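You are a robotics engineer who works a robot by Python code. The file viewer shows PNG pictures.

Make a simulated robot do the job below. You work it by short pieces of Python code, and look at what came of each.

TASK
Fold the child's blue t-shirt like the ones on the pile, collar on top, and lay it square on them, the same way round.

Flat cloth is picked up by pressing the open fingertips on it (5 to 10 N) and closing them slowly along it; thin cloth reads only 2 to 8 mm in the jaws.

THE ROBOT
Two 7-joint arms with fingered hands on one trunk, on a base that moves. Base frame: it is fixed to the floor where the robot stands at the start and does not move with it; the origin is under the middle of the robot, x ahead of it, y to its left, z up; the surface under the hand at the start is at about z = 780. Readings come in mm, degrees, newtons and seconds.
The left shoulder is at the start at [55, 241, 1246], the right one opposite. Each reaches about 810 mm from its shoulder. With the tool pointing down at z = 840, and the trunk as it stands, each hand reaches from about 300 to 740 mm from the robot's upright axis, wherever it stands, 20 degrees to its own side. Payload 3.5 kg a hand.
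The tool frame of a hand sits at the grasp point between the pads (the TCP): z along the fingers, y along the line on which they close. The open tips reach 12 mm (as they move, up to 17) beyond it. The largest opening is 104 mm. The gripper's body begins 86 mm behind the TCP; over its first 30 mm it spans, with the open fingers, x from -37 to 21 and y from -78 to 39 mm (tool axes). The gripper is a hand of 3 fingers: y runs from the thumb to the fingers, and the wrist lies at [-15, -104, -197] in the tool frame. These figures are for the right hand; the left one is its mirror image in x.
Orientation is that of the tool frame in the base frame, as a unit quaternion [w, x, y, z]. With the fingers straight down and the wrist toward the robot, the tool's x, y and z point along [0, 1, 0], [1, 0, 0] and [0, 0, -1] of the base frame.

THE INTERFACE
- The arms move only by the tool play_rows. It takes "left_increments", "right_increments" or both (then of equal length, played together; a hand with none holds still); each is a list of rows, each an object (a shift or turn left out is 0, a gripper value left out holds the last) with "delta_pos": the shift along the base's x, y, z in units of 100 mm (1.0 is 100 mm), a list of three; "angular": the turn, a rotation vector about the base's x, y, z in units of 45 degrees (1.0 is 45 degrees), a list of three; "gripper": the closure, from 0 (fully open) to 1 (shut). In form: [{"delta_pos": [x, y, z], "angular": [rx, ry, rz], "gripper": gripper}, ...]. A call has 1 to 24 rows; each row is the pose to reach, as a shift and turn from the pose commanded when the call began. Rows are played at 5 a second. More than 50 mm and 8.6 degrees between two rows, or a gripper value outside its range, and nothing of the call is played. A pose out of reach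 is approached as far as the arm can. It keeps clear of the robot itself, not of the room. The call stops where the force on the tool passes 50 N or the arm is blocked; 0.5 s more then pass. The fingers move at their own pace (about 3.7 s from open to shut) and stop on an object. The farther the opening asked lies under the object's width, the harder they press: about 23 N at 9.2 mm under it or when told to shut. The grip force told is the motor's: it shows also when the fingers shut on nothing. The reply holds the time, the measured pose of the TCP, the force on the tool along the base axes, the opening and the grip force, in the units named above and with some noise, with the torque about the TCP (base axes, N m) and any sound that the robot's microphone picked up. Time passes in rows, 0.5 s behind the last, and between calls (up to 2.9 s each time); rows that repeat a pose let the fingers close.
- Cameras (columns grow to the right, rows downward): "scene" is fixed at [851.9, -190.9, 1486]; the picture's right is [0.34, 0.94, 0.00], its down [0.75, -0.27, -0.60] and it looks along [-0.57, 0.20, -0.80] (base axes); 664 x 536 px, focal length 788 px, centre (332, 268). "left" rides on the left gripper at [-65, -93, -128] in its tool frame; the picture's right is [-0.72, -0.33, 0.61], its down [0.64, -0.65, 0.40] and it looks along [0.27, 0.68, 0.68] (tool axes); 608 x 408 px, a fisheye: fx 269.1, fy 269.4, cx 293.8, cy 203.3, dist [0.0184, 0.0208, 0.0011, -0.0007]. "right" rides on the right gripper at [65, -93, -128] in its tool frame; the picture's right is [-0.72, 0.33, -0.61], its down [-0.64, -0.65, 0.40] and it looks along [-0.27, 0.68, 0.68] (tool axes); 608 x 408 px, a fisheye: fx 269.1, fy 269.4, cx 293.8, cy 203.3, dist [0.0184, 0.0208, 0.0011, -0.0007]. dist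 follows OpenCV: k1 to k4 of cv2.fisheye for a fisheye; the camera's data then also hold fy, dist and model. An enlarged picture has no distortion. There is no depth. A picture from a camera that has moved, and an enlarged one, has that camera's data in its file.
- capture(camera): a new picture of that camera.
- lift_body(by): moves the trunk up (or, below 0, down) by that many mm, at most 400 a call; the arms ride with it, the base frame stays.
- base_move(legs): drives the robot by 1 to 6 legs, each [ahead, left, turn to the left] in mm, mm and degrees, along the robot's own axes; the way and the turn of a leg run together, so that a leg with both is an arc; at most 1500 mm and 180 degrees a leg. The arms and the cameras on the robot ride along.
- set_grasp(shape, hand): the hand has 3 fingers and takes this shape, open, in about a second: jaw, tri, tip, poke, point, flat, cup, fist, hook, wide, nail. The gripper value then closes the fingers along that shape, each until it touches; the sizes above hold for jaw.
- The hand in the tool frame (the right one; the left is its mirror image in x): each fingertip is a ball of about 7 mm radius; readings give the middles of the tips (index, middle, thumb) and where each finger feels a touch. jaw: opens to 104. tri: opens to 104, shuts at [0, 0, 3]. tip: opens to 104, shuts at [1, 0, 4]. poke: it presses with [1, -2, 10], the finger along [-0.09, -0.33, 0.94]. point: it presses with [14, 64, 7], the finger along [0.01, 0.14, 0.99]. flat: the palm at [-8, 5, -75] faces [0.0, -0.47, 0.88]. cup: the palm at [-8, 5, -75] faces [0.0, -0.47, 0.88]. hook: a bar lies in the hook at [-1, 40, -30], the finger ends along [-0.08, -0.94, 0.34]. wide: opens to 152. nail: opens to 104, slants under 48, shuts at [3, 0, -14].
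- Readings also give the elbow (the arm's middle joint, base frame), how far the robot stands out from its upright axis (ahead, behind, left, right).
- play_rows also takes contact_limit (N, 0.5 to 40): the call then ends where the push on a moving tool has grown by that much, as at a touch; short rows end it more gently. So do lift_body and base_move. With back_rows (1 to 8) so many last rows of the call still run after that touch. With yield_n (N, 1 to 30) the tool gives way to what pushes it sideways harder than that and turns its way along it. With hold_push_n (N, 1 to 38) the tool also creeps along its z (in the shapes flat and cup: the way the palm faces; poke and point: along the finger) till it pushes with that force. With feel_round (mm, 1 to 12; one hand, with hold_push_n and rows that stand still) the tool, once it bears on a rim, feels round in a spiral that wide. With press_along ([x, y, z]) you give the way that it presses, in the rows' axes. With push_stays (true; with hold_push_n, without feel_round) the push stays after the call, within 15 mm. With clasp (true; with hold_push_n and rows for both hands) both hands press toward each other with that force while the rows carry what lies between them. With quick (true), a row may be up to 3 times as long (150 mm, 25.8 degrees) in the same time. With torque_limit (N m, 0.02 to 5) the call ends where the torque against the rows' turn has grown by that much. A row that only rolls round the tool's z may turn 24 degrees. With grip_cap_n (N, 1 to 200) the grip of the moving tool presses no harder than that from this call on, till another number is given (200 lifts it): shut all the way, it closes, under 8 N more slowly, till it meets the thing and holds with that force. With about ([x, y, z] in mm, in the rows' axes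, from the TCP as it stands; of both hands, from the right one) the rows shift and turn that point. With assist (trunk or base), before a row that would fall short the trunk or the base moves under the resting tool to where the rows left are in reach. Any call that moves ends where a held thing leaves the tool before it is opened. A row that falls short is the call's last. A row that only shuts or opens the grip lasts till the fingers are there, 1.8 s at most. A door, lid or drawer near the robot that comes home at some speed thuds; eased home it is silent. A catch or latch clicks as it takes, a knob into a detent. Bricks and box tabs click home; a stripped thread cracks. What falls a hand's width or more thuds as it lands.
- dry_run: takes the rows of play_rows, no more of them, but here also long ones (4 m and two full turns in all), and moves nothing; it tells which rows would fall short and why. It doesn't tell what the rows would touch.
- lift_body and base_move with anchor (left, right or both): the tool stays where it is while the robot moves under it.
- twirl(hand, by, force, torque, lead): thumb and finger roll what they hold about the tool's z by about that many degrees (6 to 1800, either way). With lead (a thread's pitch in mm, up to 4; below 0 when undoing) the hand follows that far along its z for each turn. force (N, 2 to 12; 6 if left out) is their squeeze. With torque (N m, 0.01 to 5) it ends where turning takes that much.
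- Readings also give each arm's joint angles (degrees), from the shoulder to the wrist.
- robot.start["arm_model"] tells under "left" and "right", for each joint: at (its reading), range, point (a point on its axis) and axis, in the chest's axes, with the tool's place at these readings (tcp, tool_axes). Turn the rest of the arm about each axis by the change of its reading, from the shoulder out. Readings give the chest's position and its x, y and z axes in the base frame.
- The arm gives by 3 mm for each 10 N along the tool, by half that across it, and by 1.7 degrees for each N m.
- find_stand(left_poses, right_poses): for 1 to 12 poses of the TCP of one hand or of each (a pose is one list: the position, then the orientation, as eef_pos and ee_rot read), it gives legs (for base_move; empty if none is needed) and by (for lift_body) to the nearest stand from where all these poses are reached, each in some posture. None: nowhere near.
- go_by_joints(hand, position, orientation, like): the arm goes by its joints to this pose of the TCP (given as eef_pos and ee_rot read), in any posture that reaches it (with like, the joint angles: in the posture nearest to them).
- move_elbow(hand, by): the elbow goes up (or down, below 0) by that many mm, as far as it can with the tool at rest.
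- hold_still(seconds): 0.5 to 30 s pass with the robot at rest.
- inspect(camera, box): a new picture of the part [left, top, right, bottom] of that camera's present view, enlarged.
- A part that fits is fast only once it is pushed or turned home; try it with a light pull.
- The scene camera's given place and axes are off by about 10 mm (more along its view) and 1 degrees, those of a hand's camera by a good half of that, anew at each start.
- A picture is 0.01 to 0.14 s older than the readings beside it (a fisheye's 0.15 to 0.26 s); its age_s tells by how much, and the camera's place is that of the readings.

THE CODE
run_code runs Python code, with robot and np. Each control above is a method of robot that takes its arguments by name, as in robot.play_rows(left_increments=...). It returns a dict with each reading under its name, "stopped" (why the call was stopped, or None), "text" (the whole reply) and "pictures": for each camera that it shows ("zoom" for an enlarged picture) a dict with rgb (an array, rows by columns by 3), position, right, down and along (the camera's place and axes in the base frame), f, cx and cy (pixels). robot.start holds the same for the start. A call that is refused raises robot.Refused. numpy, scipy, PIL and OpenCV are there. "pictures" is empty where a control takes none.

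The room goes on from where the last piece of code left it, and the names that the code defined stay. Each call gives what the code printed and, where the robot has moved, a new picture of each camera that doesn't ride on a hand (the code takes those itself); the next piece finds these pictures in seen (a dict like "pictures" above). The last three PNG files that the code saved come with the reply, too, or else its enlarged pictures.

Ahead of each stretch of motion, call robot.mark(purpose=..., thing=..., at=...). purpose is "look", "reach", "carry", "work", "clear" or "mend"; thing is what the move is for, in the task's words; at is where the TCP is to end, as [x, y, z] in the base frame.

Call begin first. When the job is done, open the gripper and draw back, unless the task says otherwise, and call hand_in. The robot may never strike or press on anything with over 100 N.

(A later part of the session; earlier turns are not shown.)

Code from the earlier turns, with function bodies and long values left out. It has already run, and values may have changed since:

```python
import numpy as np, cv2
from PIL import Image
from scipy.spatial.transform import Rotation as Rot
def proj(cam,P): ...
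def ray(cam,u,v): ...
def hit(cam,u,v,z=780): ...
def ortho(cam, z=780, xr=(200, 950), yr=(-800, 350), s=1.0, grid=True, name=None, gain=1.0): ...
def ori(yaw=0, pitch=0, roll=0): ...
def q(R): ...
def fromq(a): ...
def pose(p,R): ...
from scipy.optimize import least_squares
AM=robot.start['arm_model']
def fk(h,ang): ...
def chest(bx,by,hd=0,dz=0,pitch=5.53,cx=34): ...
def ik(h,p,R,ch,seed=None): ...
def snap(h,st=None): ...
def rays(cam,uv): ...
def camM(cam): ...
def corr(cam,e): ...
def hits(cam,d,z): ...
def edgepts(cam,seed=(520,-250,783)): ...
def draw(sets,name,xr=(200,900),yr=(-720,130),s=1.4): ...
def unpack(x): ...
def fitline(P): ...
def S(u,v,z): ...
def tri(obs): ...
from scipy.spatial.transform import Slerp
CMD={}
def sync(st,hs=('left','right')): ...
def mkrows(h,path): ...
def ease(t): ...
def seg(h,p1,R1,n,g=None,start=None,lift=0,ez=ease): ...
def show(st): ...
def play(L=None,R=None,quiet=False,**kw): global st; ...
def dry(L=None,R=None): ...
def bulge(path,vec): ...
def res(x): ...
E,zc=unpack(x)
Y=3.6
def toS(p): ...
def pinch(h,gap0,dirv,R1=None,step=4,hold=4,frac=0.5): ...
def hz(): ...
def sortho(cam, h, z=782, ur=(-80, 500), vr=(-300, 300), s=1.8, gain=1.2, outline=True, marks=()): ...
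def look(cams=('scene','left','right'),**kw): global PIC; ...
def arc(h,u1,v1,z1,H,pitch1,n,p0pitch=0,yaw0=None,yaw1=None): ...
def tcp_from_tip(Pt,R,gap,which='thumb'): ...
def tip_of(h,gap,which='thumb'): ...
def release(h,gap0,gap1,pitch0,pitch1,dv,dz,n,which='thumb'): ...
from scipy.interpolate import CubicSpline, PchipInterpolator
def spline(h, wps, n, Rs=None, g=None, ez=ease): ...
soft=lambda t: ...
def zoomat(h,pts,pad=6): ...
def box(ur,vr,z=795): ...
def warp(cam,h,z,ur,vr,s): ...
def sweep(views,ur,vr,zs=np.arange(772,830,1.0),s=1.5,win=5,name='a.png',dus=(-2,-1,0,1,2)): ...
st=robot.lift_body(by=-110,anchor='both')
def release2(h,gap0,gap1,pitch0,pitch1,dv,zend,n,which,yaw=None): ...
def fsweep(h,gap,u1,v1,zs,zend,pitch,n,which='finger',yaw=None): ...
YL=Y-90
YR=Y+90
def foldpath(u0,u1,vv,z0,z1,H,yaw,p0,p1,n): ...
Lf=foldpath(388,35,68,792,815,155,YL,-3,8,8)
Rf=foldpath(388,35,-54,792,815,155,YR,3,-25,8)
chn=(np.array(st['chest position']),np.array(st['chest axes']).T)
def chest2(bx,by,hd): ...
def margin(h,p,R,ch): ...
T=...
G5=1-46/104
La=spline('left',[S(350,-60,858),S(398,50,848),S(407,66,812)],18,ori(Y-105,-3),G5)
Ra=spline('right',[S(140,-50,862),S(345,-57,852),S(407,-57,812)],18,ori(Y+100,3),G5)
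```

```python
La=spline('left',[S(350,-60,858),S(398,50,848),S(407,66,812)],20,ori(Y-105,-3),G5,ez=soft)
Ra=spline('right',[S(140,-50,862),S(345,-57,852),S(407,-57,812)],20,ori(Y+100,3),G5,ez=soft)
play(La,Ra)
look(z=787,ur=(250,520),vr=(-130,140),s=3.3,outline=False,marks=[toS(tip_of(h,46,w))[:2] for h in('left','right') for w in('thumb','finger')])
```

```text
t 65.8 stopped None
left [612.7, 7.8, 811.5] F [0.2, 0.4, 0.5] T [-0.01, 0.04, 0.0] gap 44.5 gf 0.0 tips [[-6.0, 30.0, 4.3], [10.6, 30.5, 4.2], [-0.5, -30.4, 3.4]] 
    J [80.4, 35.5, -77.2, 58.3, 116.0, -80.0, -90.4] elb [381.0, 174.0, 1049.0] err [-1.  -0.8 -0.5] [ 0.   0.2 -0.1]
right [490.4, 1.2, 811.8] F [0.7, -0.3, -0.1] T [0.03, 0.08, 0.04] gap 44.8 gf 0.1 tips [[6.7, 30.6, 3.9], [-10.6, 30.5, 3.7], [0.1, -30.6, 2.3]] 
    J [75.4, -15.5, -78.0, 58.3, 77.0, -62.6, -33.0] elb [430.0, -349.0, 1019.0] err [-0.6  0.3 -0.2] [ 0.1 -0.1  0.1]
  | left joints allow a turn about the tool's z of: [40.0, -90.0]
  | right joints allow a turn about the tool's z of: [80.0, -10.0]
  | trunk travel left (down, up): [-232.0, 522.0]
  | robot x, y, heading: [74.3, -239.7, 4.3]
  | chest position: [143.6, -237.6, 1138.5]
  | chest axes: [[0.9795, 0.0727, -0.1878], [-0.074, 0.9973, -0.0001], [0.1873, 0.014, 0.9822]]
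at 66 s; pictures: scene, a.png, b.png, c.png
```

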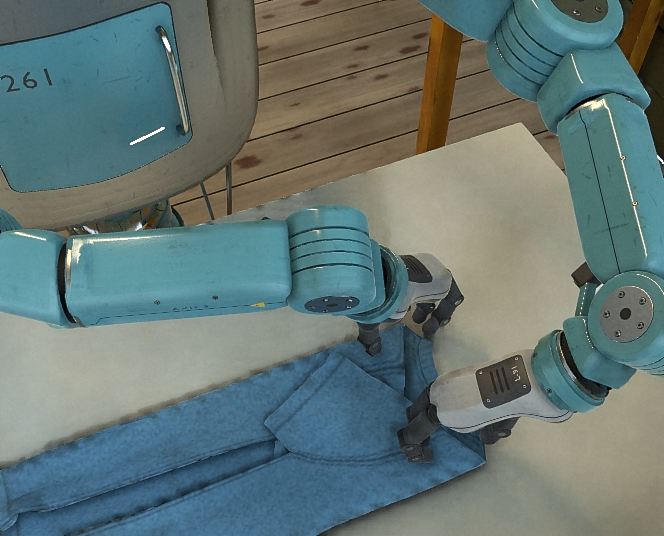

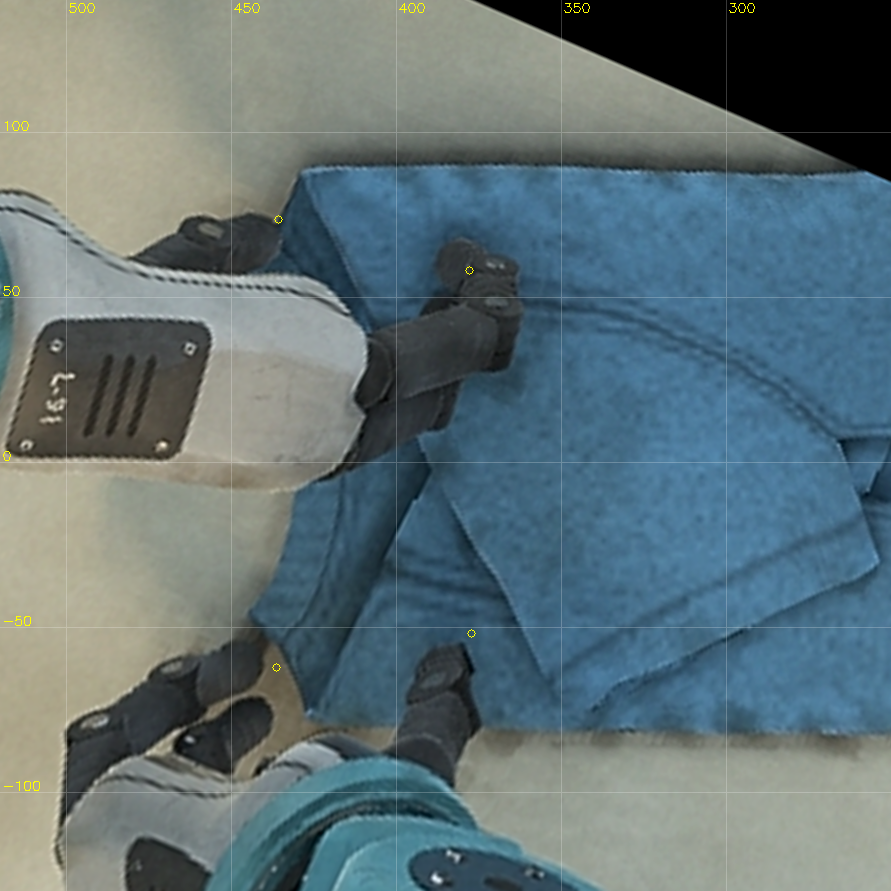

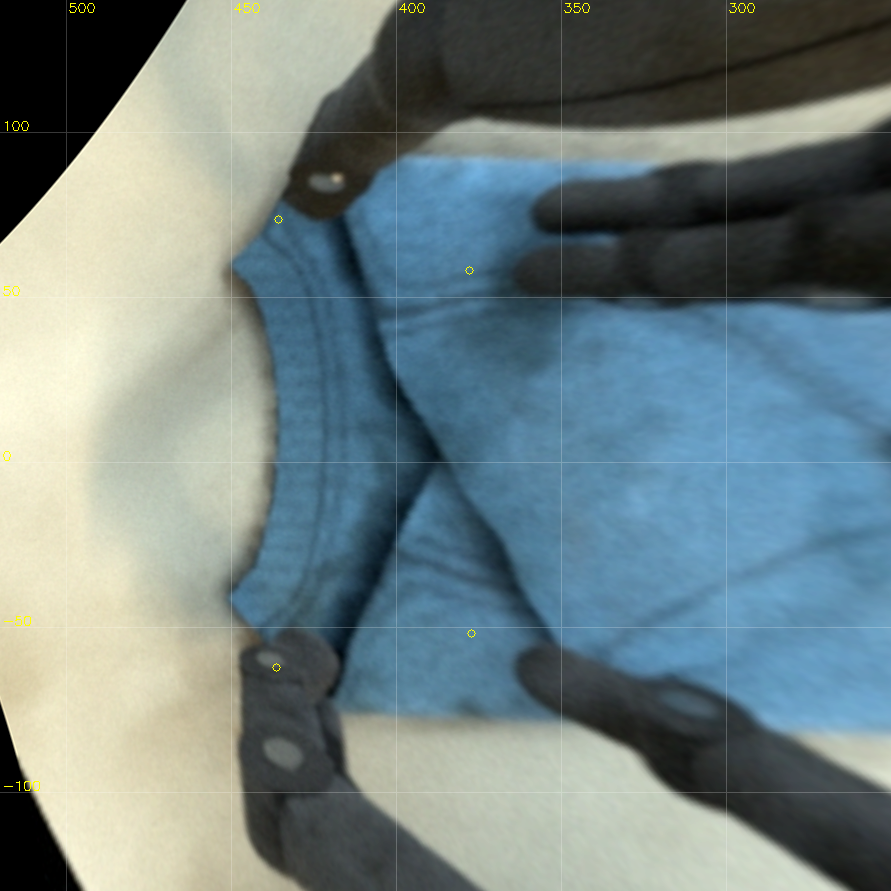

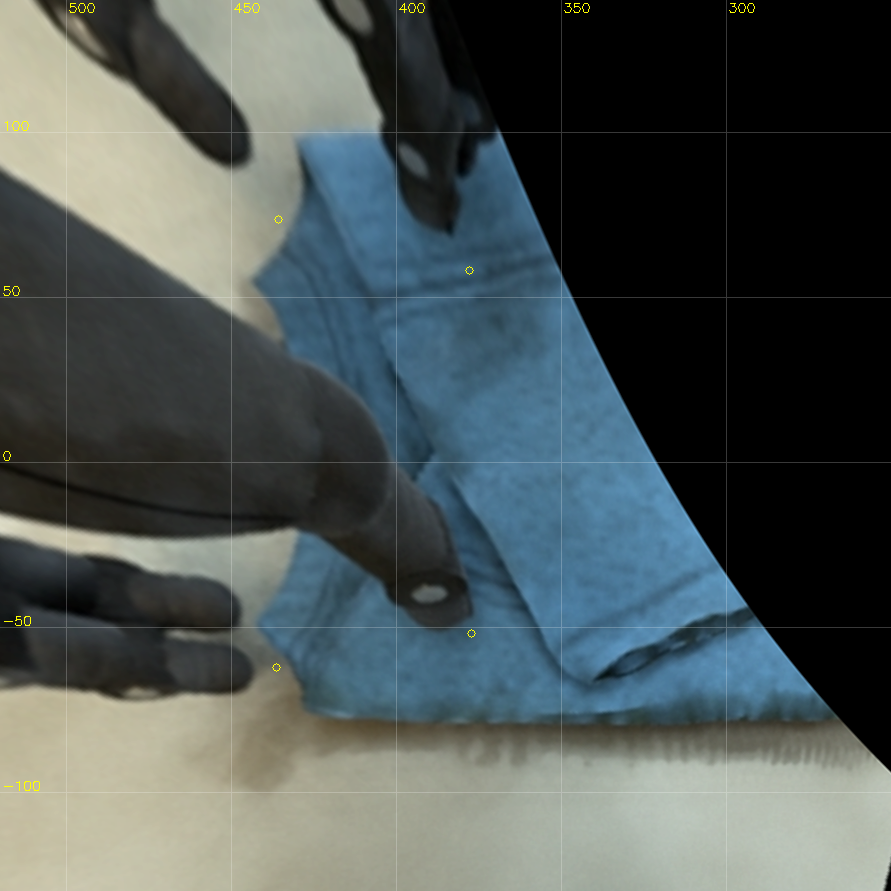

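```python
for h,d in(('left',(-1,-.8,-.5)),('right',(-.6,.3,-.2))): CMD[h][0]=CMD[h][0]+np.array(d)
La=[(S(408,66,z),ori(Y-105,-3),None) for z in (807,803)]+[(S(408,66,801),ori(Y-105,-3),None)]*7
Ra=[(S(408,-56,z),ori(Y+100,3),None) for z in (807,803)]+[(S(408,-56,801),ori(Y+100,3),None)]*7
play(La,Ra,hold_push_n=8)
za,zb=hz()
```

```text
t 68.1 stopped None
left [613.7, 8.8, 793.7] F [-1.1, 1.2, 8.7] T [0.15, -0.05, 0.01] gap 46.3 gf 0.1 tips [[-6.0, 30.0, 4.3], [10.6, 30.5, 4.2], [-0.5, -30.4, 3.4]] 
    J [78.7, 33.9, -76.9, 55.1, 115.2, -79.5, -92.8] elb [383.0, 167.0, 1041.0] err [ 0.1 -0.8 -7.3] [0.2 0.  0. ]
right [491.8, 2.2, 793.8] F [0.5, -1.3, 8.5] T [0.17, -0.03, 0.02] gap 45.7 gf 0.1 tips [[6.7, 30.6, 3.9], [-10.8, 28.4, 4.3], [0.1, -30.6, 2.3]] 
    J [73.3, -16.1, -78.3, 55.6, 76.4, -60.6, -35.6] elb [425.0, -347.0, 1010.0] err [-0.1  0.3 -7.2] [ 0.7 -0.2 -0. ]
  | left_mean force: [-0.97, 0.78, 7.5]
  | left_touch: [-, -, [-4.3, -34.5, 12.3]]
  | right_mean force: [0.62, -0.63, 8.63]
  | left joints allow a turn about the tool's z of: [30.0, -90.0]
  | right joints allow a turn about the tool's z of: [80.0, -10.0]
  | trunk travel left (down, up): [-232.0, 522.0]
  | robot x, y, heading: [74.3, -239.7, 4.3]
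  | chest position: [142.5, -238.2, 1138.7]
  | chest axes: [[0.9797, 0.0728, -0.1867], [-0.074, 0.9973, 0.0004], [0.1863, 0.0134, 0.9824]]
at 68 s; pictures: scene, 157_zoom.png, 158_zoom.png
```

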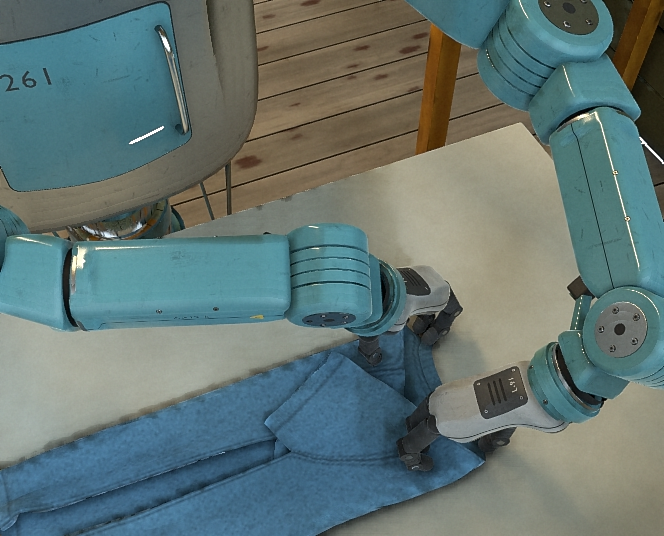

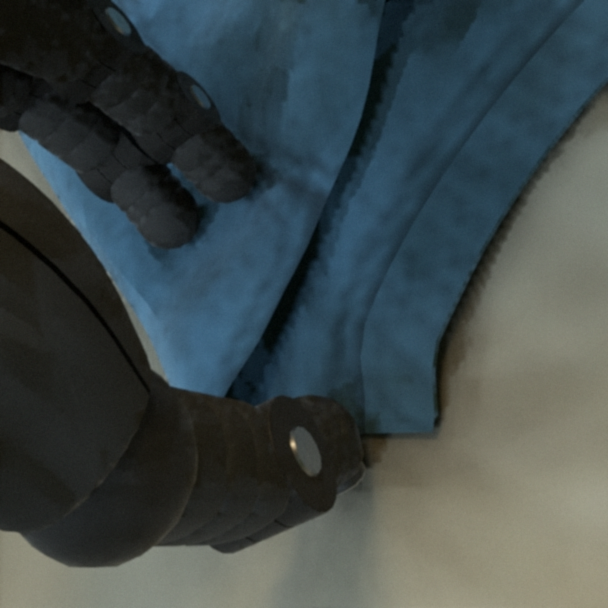

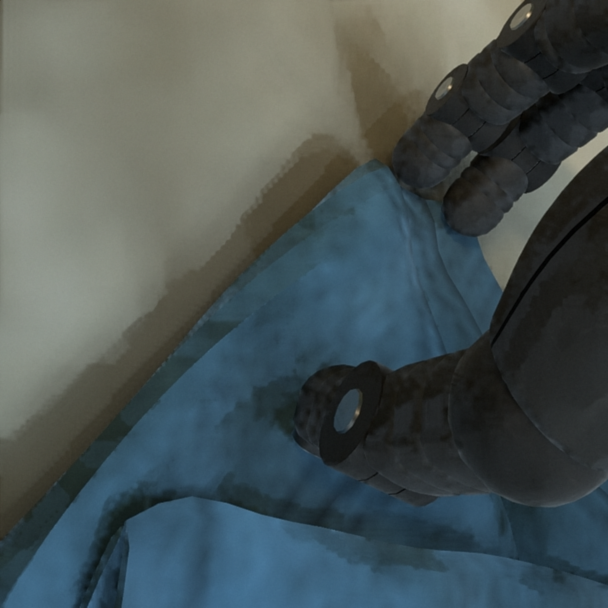

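```python
CMD['left'][0][2]=791.2; CMD['right'][0][2]=791.3
def hd(a): a=np.radians(Y+a); return np.array([np.cos(a),np.sin(a),0])
La=pinch('left',46,hd(-105),ori(Y-105,-1.5),step=3.3,hold=4,frac=0.5); Ra=pinch('right',46,-hd(100),ori(Y+100,1.5),step=3.3,hold=4,frac=0.5)
play(La,Ra,hold_push_n=8)
za,zb=hz()
Image.fromarray(sortho(snap('scene'),'scene',z=790,vr=(-150,180),outline=False)).save('a.png'); Image.fromarray(np.hstack([za['rgb'],zb['rgb']])).save('b.png')
print(toS(st['left_eef_pos']),toS(st['right_eef_pos']))
```

```text
t 71.7 stopped None
left [609.2, -11.7, 793.6] F [-0.8, 1.6, 8.6] T [-0.02, 0.15, -0.06] gap 8.8 gf 23.2 tips [[-3.3, 10.3, 2.9], [10.9, 10.3, 1.6], [0.0, -5.2, 0.6]] 
    J [78.5, 34.0, -77.3, 60.5, 113.0, -76.7, -87.8] elb [382.0, 167.0, 1040.0] err [-0.3 -0.7  2.4] [0.1 0.1 0. ]
right [496.5, -16.8, 792.0] F [0.7, 2.4, 8.1] T [0.04, 0.03, 0.02] gap 8.5 gf 22.6 tips [[6.6, 11.6, 2.7], [-10.9, 10.7, 1.4], [1.0, -2.5, 0.1]] 
    J [72.2, -11.3, -77.6, 61.3, 76.5, -60.6, -35.5] elb [432.0, -371.0, 1001.0] err [-0.3  1.7  0.7] [ 0.4 -0.4  0.1]
  | left_mean force: [0.04, 1.79, 8.5]
  | right_mean force: [-0.43, 1.87, 8.44]
  | left joints allow a turn about the tool's z of: [50.0, -90.0]
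  | right joints allow a turn about the tool's z of: [100.0, -20.0]
  | trunk travel left (down, up): [-232.0, 522.0]
  | robot x, y, heading: [74.3, -239.7, 4.3]
  | chest position: [142.4, -237.9, 1138.6]
  | chest axes: [[0.9797, 0.0728, -0.1868], [-0.0741, 0.9973, 0.0001], [0.1863, 0.0137, 0.9824]]
[387.02905273  60.22445234 793.6       ] [389.01560797 -52.57339161 792.        ]
at 72 s; pictures: scene, a.png, b.png
```

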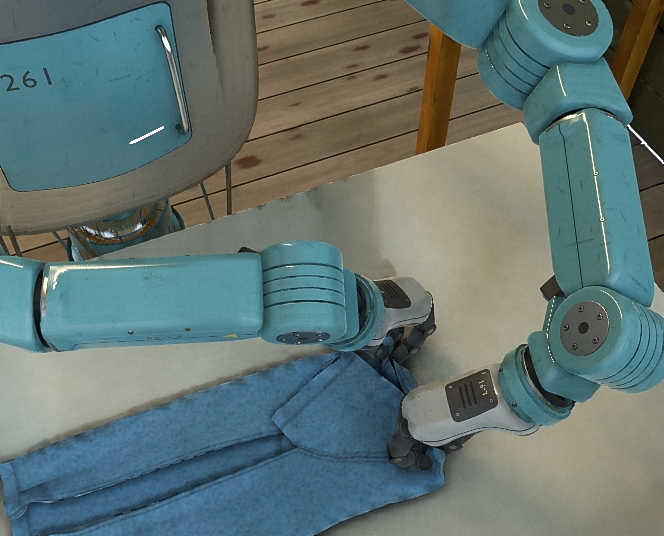

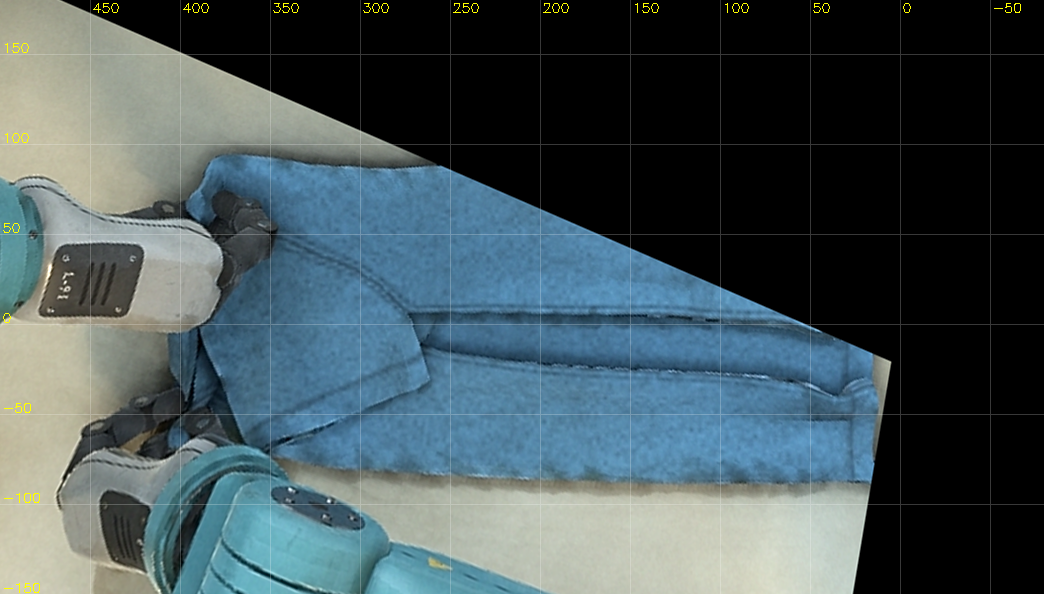

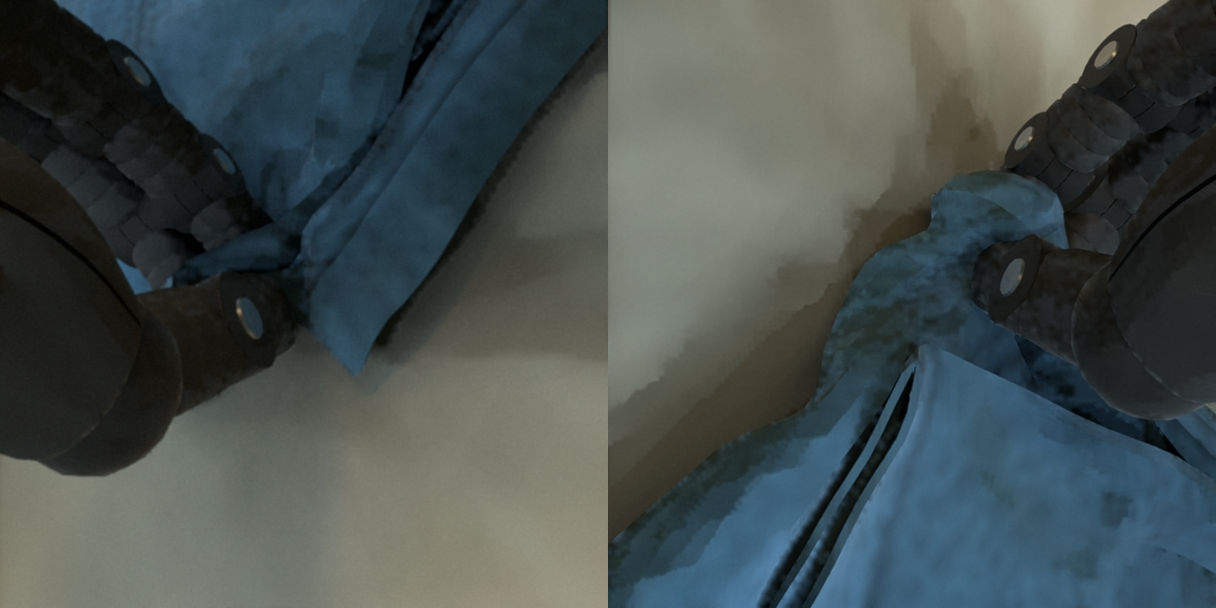

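```python
CMD['left'][0]=np.array([609.4,-11.4,791.0]); CMD['right'][0]=np.array([496.6,-17.5,789.8])
def foldpath2(h,u1,v1,z1,H,y0,y1,p0,p1,n):
    a=toS(CMD[h][0]); out=[]
    for i in range(1,n+1):
        t=i/n; w=0.35*t+0.65*ease(t); x=2*w-1
        tri=(np.sqrt(1.04)-np.sqrt(x*x+0.04))/(np.sqrt(1.04)-0.2); cir=np.sqrt(max(0,1-x*x))
        out.append((S(a[0]+(u1-a[0])*w,a[1]+(v1-a[1])*w,a[2]+(z1-a[2])*w+H*(0.62*tri+0.38*cir)),ori(Y+y0+(y1-y0)*w,p0+(p1-p0)*ease(min(1,w*1.2))),None))
    return out
La=foldpath2('left',62,53,817,148,-105,-75,-1.5,12,24); Ra=foldpath2('right',63,-60,817,148,100,84,1.5,-25,24)
print([toS(p)[[0,2]].round().tolist() for p,_,_ in La])
dry(La,Ra)
```

```text
[[382.0, 810.0], [374.0, 823.0], [365.0, 836.0], [354.0, 850.0], [342.0, 864.0], [328.0, 879.0], [313.0, 894.0], [296.0, 909.0], [279.0, 923.0], [262.0, 936.0], [243.0, 947.0], [225.0, 952.0], [206.0, 950.0], [188.0, 942.0], [170.0, 932.0], [153.0, 920.0], [137.0, 908.0], [121.0, 895.0], [108.0, 883.0], [95.0, 871.0], [84.0, 859.0], [75.0, 847.0], [68.0, 835.0], [62.0, 817.0]]
every row is in reach
left fingertips at the last pose, as now bent (base frame): [[622.0, -346.0, 810.0], [636.0, -342.0, 811.0], [621.0, -332.0, 815.0]]
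right fingertips at the last pose, as now bent (base frame): [[503.0, -334.0, 816.0], [522.0, -335.0, 816.0], [509.0, -346.0, 813.0]]
at 72 s; pictures: scene
```

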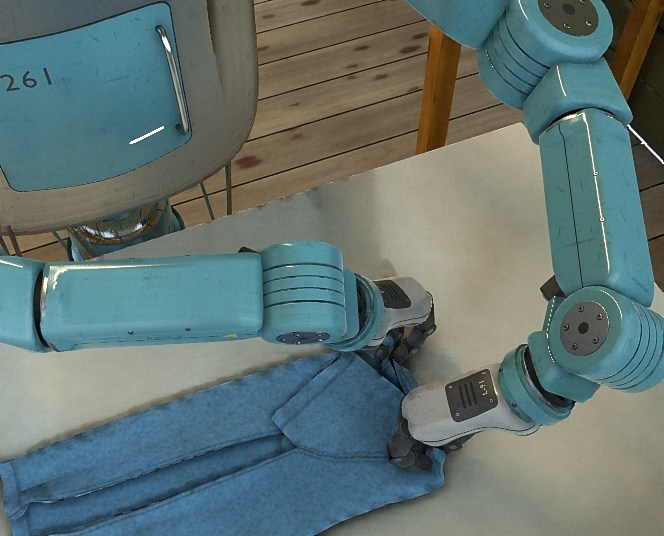

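```python
robot.mark(purpose='work',thing="fold the collar half of the blue t-shirt onto the hem half",at=[float(a) for a in La[-1][0]])
LaF,RaF=La,Ra
play(La[:14],Ra[:14])
l=snap('left'); r=snap('right')
Image.fromarray(np.clip(np.vstack([l['rgb']*1.3,r['rgb']*1.2]),0,255).astype(np.uint8)).resize((912,1224),Image.LANCZOS).save('c.png')
```

```text
t 75.3 stopped None
left [617.3, -211.1, 940.1] F [0.1, -0.8, 0.4] T [0.14, 0.05, -0.03] gap 6.7 gf 22.9 tips [[-3.2, 10.5, 2.8], [11.5, 9.1, 1.8], [0.8, -5.6, 0.8]] 
    J [98.7, 13.7, -82.8, 73.2, 99.0, -71.9, -29.6] elb [441.0, 70.0, 1126.0] err [-0.1 -0.3 -1.9] [ 0.1 -0.1 -0.1]
right [504.7, -218.3, 939.1] F [-1.6, -0.5, -0.2] T [0.06, -0.15, -0.2] gap 2.9 gf 23.0 tips [[8.4, 8.4, 4.6], [-10.3, 8.9, 2.9], [0.6, -2.1, 1.5]] 
    J [74.3, 40.6, -66.6, 114.1, 98.0, -49.8, -28.7] elb [419.0, -635.0, 1034.0] err [ 0.2 -1.4 -2.5] [-0.2 -0.2  0. ]
  | left joints allow a turn about the tool's z of: [40.0, -80.0]
  | right joints allow a turn about the tool's z of: [160.0, -150.0]
  | trunk travel left (down, up): [-232.0, 522.0]
  | robot x, y, heading: [74.3, -239.7, 4.3]
  | chest position: [143.8, -237.5, 1137.9]
  | chest axes: [[0.9794, 0.0728, -0.1885], [-0.0741, 0.9973, -0.0001], [0.1879, 0.014, 0.9821]]
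at 75 s; pictures: scene, c.png
```

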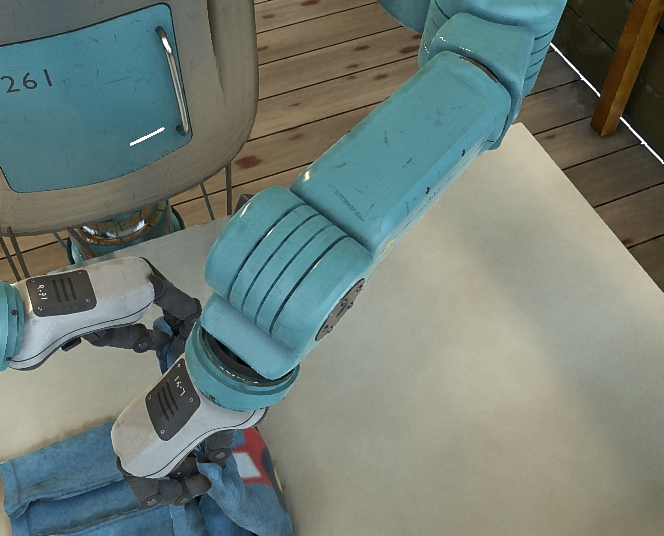

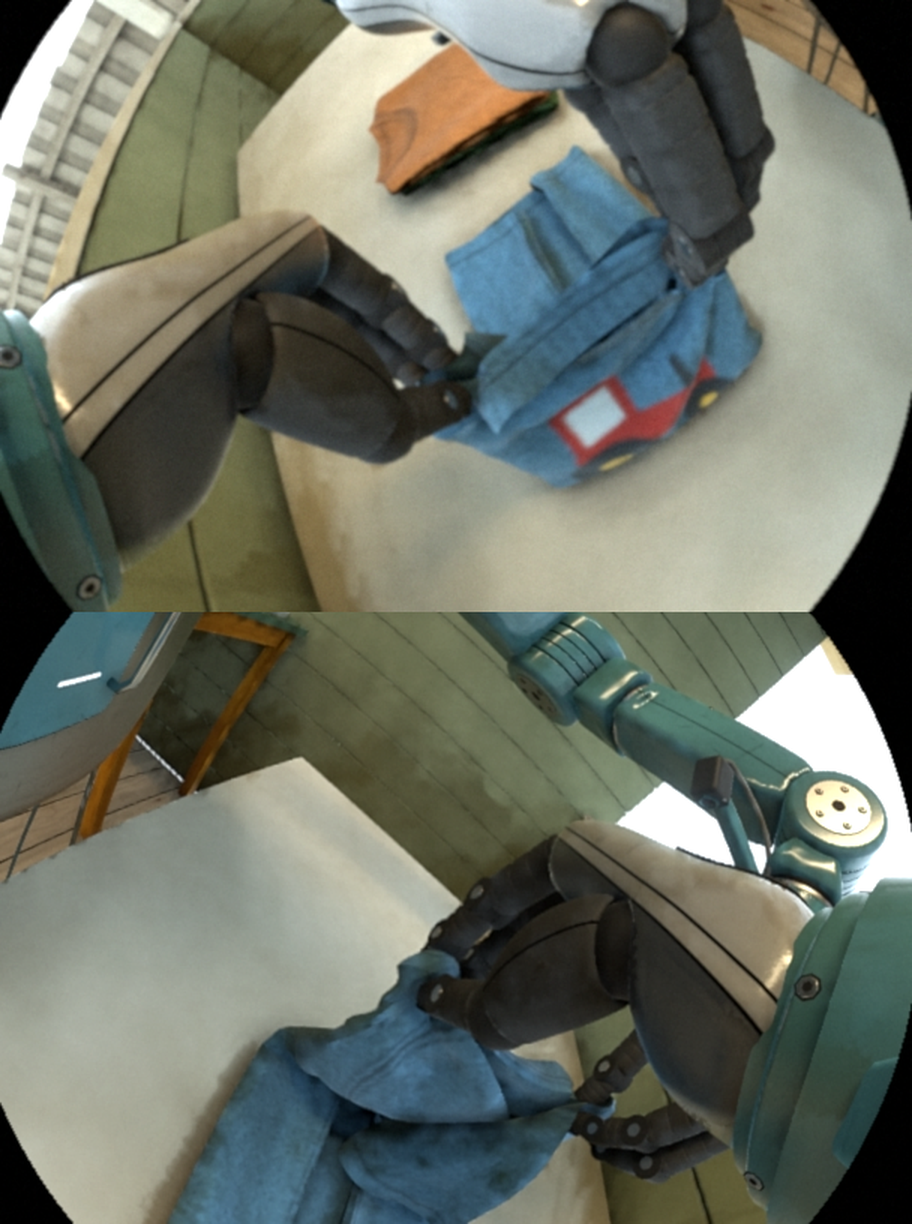

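```python
zb=robot.inspect(camera='right',box=[130,200,430,408])['pictures']['zoom']
za=robot.inspect(camera='left',box=[270,90,520,340])['pictures']['zoom']
zs_=robot.inspect(camera='scene',box=[80,340,320,536])['pictures']['zoom']
rr=corr(zb,E['right']); print(toS(rr['position']))
```

```text
[  50.91978806 -122.8375536  1030.2075316 ]
at 76 s; pictures: 171_zoom.png, 172_zoom.png, 173_zoom.png
```

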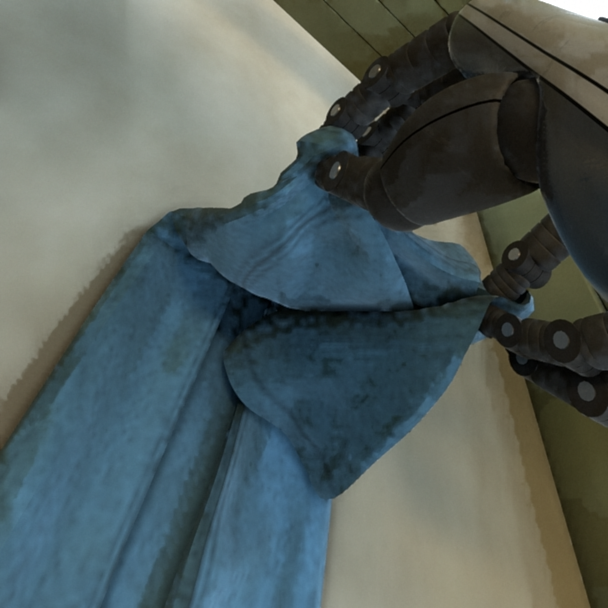

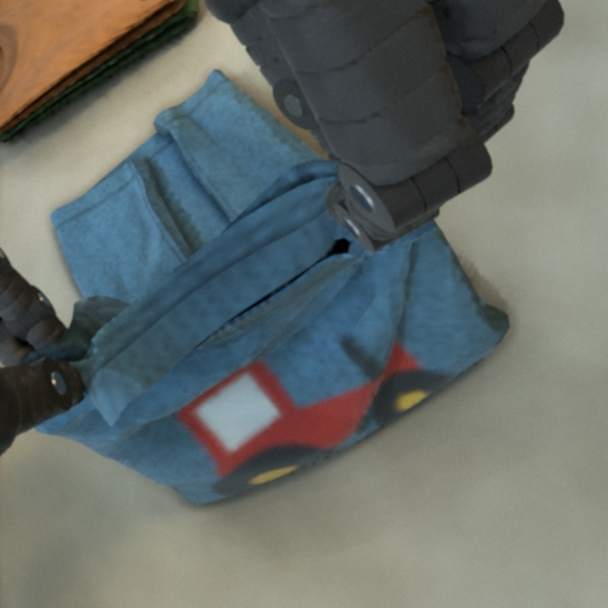

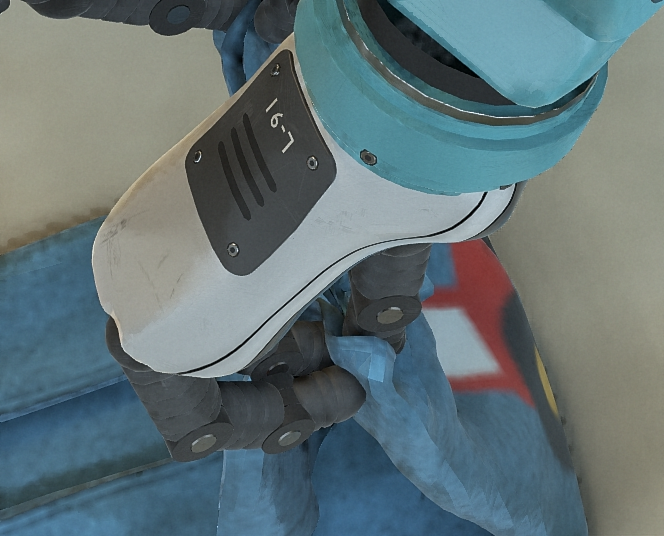

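```python
G=toS(st['left_eef_pos'])
for nm,uv,Ls in(('tip',(333,497),135),('under',(226,362),150),('mid edge',(270,425),138),('near sleeve armpit',(190,255),0)):
    print(nm,[(toS(hit(rr,*uv,z=z)).round().tolist(),round(np.linalg.norm(toS(hit(rr,*uv,z=z))-G))) for z in (795,810,825,840,860)])
sc=corr(zs_,E['scene'])
for uv in [(222,450),(218,530),(318,500),(315,440),(470,530),(585,530),(490,245)]:
    print(uv,[toS(hit(sc,*uv,z=z)).round().tolist() for z in (795,830,860,890)])
ll=corr(za,E['left'])
for uv in [(508,322),(195,502),(52,213),(218,70)]: print(uv,[toS(hit(ll,*uv,z=z)).round().tolist() for z in (790,800)])
```

```text
tip [([139.0, 86.0, 795.0], 156), ([134.0, 72.0, 810.0], 142), ([128.0, 59.0, 825.0], 130), ([122.0, 46.0, 840.0], 120), ([115.0, 28.0, 860.0], 112)]
under [([173.0, -7.0, 795.0], 159), ([165.0, -14.0, 810.0], 150), ([157.0, -22.0, 825.0], 142), ([150.0, -29.0, 840.0], 137), ([139.0, -39.0, 860.0], 133)]
mid edge [([156.0, 33.0, 795.0], 150), ([149.0, 23.0, 810.0], 140), ([142.0, 13.0, 825.0], 131), ([136.0, 3.0, 840.0], 125), ([127.0, -10.0, 860.0], 120)]
near sleeve armpit [([218.0, -56.0, 795.0], 186), ([207.0, -60.0, 810.0], 176), ([196.0, -65.0, 825.0], 167), ([186.0, -69.0, 840.0], 160), ([172.0, -75.0, 860.0], 154)]
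(222, 450) [[141.0, 11.0, 795.0], [143.0, 25.0, 830.0], [145.0, 38.0, 860.0], [147.0, 50.0, 890.0]]
(218, 530) [[133.0, 35.0, 795.0], [135.0, 49.0, 830.0], [138.0, 60.0, 860.0], [140.0, 71.0, 890.0]]
(318, 500) [[165.0, 39.0, 795.0], [166.0, 52.0, 830.0], [166.0, 63.0, 860.0], [167.0, 74.0, 890.0]]
(315, 440) [[170.0, 19.0, 795.0], [170.0, 34.0, 830.0], [171.0, 46.0, 860.0], [172.0, 58.0, 890.0]]
(470, 530) [[206.0, 67.0, 795.0], [205.0, 79.0, 830.0], [204.0, 89.0, 860.0], [203.0, 99.0, 890.0]]
(585, 530) [[239.0, 81.0, 795.0], [236.0, 93.0, 830.0], [234.0, 102.0, 860.0], [232.0, 111.0, 890.0]]
(490, 245) [[246.0, -22.0, 795.0], [242.0, -6.0, 830.0], [240.0, 8.0, 860.0], [237.0, 22.0, 890.0]]
(508, 322) [[232.0, -84.0, 790.0], [232.0, -81.0, 800.0]]
(195, 502) [[235.0, 88.0, 790.0], [236.0, 85.0, 800.0]]
(52, 213) [[8.0, 76.0, 790.0], [17.0, 73.0, 800.0]]
(218, 70) [[10.0, -83.0, 790.0], [18.0, -80.0, 800.0]]
at 76 s; pictures: none, as the robot has not moved
```

```python
def obl(mat,al,ph,u0=228,slack=3):
    al,ph=np.radians([al,ph]); n=np.array([np.cos(al),np.sin(al)]); t=np.array([-np.sin(al),np.cos(al)])
    r=np.array(mat)-[u0,0]; d=r@n; s=r@t; P=np.array([u0,0])+s*t+d*np.cos(ph)*n
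    return np.r_[P,787+d*np.sin(ph)-slack]
ML,MR=(388,57),(389,-56)
print(obl(ML,0,104),obl(MR,0,104),toS(CMD['left'][0]),toS(CMD['right'][0]))
La=[];Ra=[]
for i in range(1,10):
    t=ease(i/9)
    La.append((S(*obl(ML,24*t,104+4*t)),CMD['left'][1],None)); Ra.append((S(*obl(MR,24*t,104+4*t)),CMD['right'][1],None))
print(toS(La[-1][0]),toS(Ra[-1][0])); dry(La,Ra)
robot.mark(purpose='mend',thing="blue t-shirt, swing the far sleeve back in",at=[float(a) for a in La[-1][0]])
play(La,Ra)
zb=robot.inspect(camera='right',box=[130,170,450,408])['pictures']['zoom']
za=robot.inspect(camera='left',box=[270,90,560,380])['pictures']['zoom']
zs_=robot.inspect(camera='scene',box=[0,280,320,536])['pictures']['zoom']
```

```text
[189.2924967  57.        939.2473162] [189.05057481 -56.         940.21761193] [187.80523666  55.87829503 942.04238775] [188.80322866 -57.10640533 941.57832718]
[185.48188127 -33.16687575 945.06262115] [ 240.35201123 -122.18234861  902.21971708]
every row is in reach
left fingertips at the last pose, as now bent (base frame): [[527.0, -228.0, 939.0], [541.0, -226.0, 940.0], [529.0, -213.0, 943.0]]
right fingertips at the last pose, as now bent (base frame): [[428.0, -162.0, 899.0], [447.0, -161.0, 900.0], [437.0, -173.0, 898.0]]
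t 78.7 stopped None
left [529.3, -218.2, 943.4] F [-0.6, 0.2, -0.4] T [0.01, -0.04, -0.03] gap 6.7 gf 23.1 tips [[-3.2, 10.5, 2.8], [11.5, 9.1, 1.8], [0.8, -5.6, 0.8]] 
    J [100.1, 21.5, -85.0, 99.1, 94.8, -68.4, -10.4] elb [430.0, 109.0, 1133.0] err [ 0.7  0.5 -1.7] [ 0.4  0.2 -0.1]
right [437.1, -171.7, 899.1] F [-1.1, -0.6, 0.3] T [0.02, -0.14, -0.18] gap 2.9 gf 22.7 tips [[8.4, 8.4, 4.6], [-10.3, 8.9, 2.9], [0.6, -2.1, 1.5]] 
    J [69.3, 35.1, -73.5, 123.5, 75.6, -44.6, -10.2] elb [420.0, -610.0, 1004.0] err [ 0.7 -2.2 -3.1] [-0.4 -0.2 -0.1]
  | left joints allow a turn about the tool's z of: [110.0, -80.0]
  | right joints allow a turn about the tool's z of: [90.0, -20.0]
  | trunk travel left (down, up): [-232.0, 522.0]
  | robot x, y, heading: [74.3, -239.7, 4.3]
  | chest position: [143.7, -237.7, 1138.0]
  | chest axes: [[0.9794, 0.0727, -0.1884], [-0.074, 0.9973, 0.0001], [0.1879, 0.0139, 0.9821]]
at 79 s; pictures: scene, 176_zoom.png, 177_zoom.png, 178_zoom.png
```

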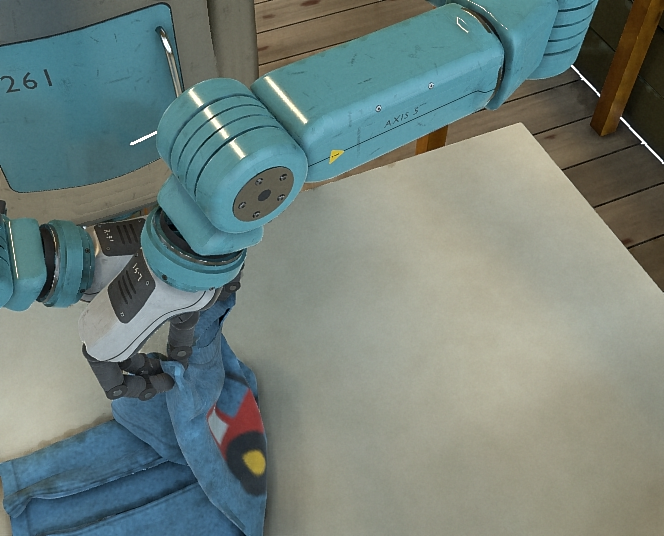

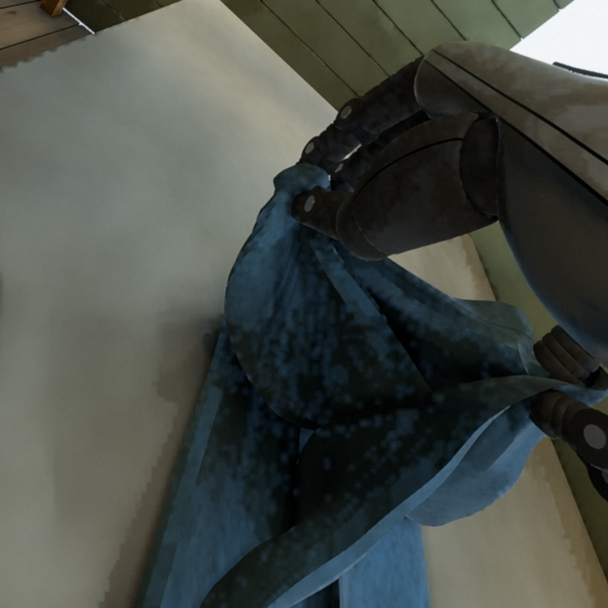

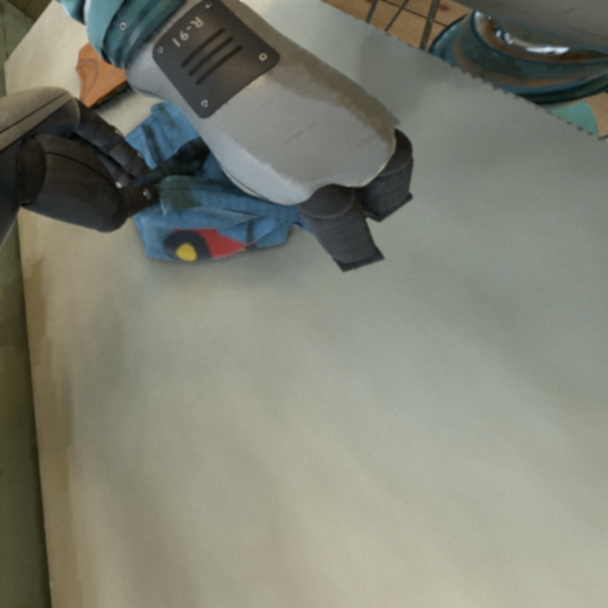

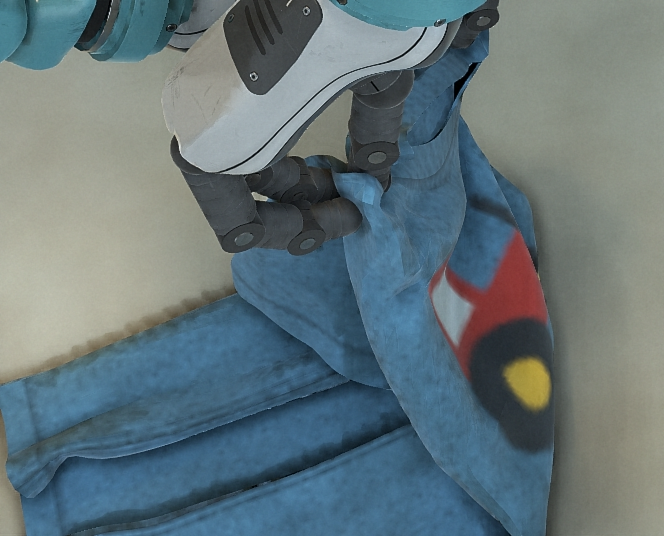

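```python
G=toS(st['left_eef_pos']); sc=corr(zs_,E['scene']); rr=corr(zb,E['right'])
for nm,uv in(('tip',(234,270)),('tip2',(236,290)),('under',(383,387))):
    print(nm,[(toS(hit(sc,*uv,z=z)).round().tolist(),round(np.linalg.norm(toS(hit(sc,*uv,z=z))-G))) for z in (795,810,825,840)])
zb2=robot.inspect(camera='right',box=[150,280,400,408])['pictures']['zoom']
Image.fromarray(np.clip(zb2['rgb']*1.8,0,255).astype(np.uint8)).save('b.png')
Image.fromarray(sortho(zs_,'scene',z=790,ur=(-20,320),vr=(-150,130),s=3,outline=False)).save('a.png')
```

```text
tip [([126.0, -99.0, 795.0], 173), ([127.0, -90.0, 810.0], 157), ([129.0, -81.0, 825.0], 140), ([130.0, -73.0, 840.0], 124)]
tip2 [([125.0, -88.0, 795.0], 170), ([126.0, -80.0, 810.0], 154), ([127.0, -71.0, 825.0], 138), ([128.0, -63.0, 840.0], 122)]
under [([172.0, -17.0, 795.0], 150), ([173.0, -10.0, 810.0], 136), ([173.0, -3.0, 825.0], 123), ([173.0, 4.0, 840.0], 110)]
at 79 s; pictures: b.png, a.png
```

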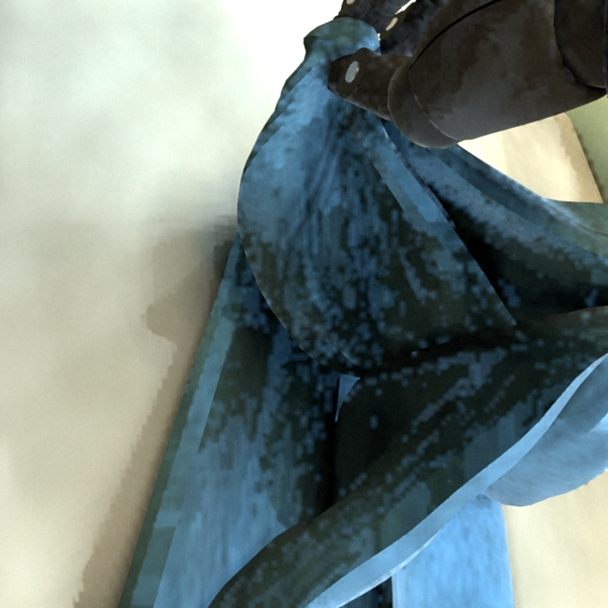

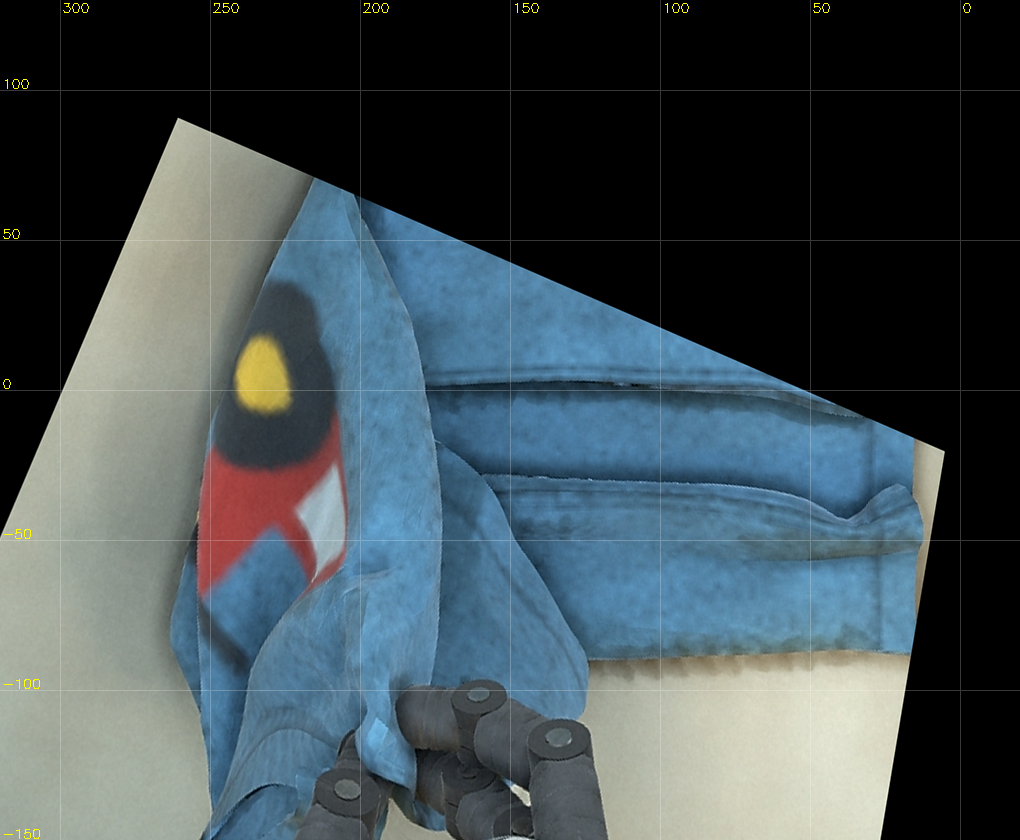

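```python
f_al=PchipInterpolator([108,125,142,158,170],[24,17.5,8.5,1,0])
La=[];Ra=[]; n=16
RL0,RR0=CMD['left'][1],CMD['right'][1]; RL1,RR1=LaF[-1][1],RaF[-1][1]
dL=np.array([62,53,817])-obl(ML,0,170); dR=np.array([63,-60,817])-obl(MR,0,170); print(dL,dR)
for i in range(1,n+1):
    t=0.3*i/n+0.7*ease(i/n); ph=108+62*t; al=float(f_al(ph))
    La.append((S(*(obl(ML,al,ph)+dL*t**2)),Slerp([0,1],Rot.concatenate([RL0,RL1]))(t),None)); Ra.append((S(*(obl(MR,al,ph)+dR*t**2)),Slerp([0,1],Rot.concatenate([RR0,RR1]))(t),None))
print([toS(p).round().tolist() for p,_,_ in La[1::2]]); dry(La,Ra)
robot.mark(purpose='work',thing="fold the collar half of the blue t-shirt onto the hem half",at=[float(a) for a in La[-1][0]])
play(La,Ra)
look(z=797,ur=(-60,300),vr=(-150,150),s=2.8,outline=False)
```

```text
[-8.43075952 -4.          5.21629157] [-6.44595177 -4.          5.0426434 ]
[[173.0, -33.0, 941.0], [151.0, -30.0, 933.0], [123.0, -19.0, 917.0], [97.0, 5.0, 895.0], [80.0, 33.0, 869.0], [71.0, 50.0, 845.0], [65.0, 53.0, 827.0], [62.0, 53.0, 817.0]]
every row is in reach
left fingertips at the last pose, as now bent (base frame): [[623.0, -346.0, 810.0], [636.0, -341.0, 811.0], [622.0, -331.0, 815.0]]
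right fingertips at the last pose, as now bent (base frame): [[503.0, -334.0, 814.0], [522.0, -335.0, 815.0], [510.0, -346.0, 812.0]]
t 82.4 stopped None
left [622.6, -336.8, 815.1] F [-1.2, -0.6, 0.7] T [0.09, -0.11, -0.01] gap 6.7 gf 23.1 tips [[-3.2, 10.5, 2.8], [11.5, 9.1, 1.8], [0.8, -5.6, 0.8]] 
    J [88.1, -12.5, -90.4, 45.2, 87.4, -59.5, -20.1] elb [433.0, -69.0, 1070.0] err [ 0.2 -0.3 -1.9] [ 0.5 -0.1 -0.2]
right [509.8, -344.7, 814.2] F [-1.5, -0.7, 1.1] T [0.0, -0.12, -0.2] gap 2.7 gf 22.7 tips [[8.4, 8.4, 4.6], [-10.3, 8.9, 2.9], [0.6, -2.1, 1.5]] 
    J [50.2, 59.4, -62.3, 108.4, 118.4, -40.9, -69.8] elb [321.0, -713.0, 1006.0] err [ 0.2 -2.1 -2.8] [-0.3 -0.1  0.4]
  | left joints allow a turn about the tool's z of: [10.0, -70.0]
  | right joints allow a turn about the tool's z of: [20.0, -160.0]
  | trunk travel left (down, up): [-232.0, 522.0]
  | robot x, y, heading: [74.3, -239.7, 4.3]
  | chest position: [143.8, -237.7, 1137.5]
  | chest axes: [[0.9793, 0.0727, -0.1888], [-0.074, 0.9973, 0.0], [0.1882, 0.014, 0.982]]
at 83 s; pictures: scene, a.png, b.png, c.png
```

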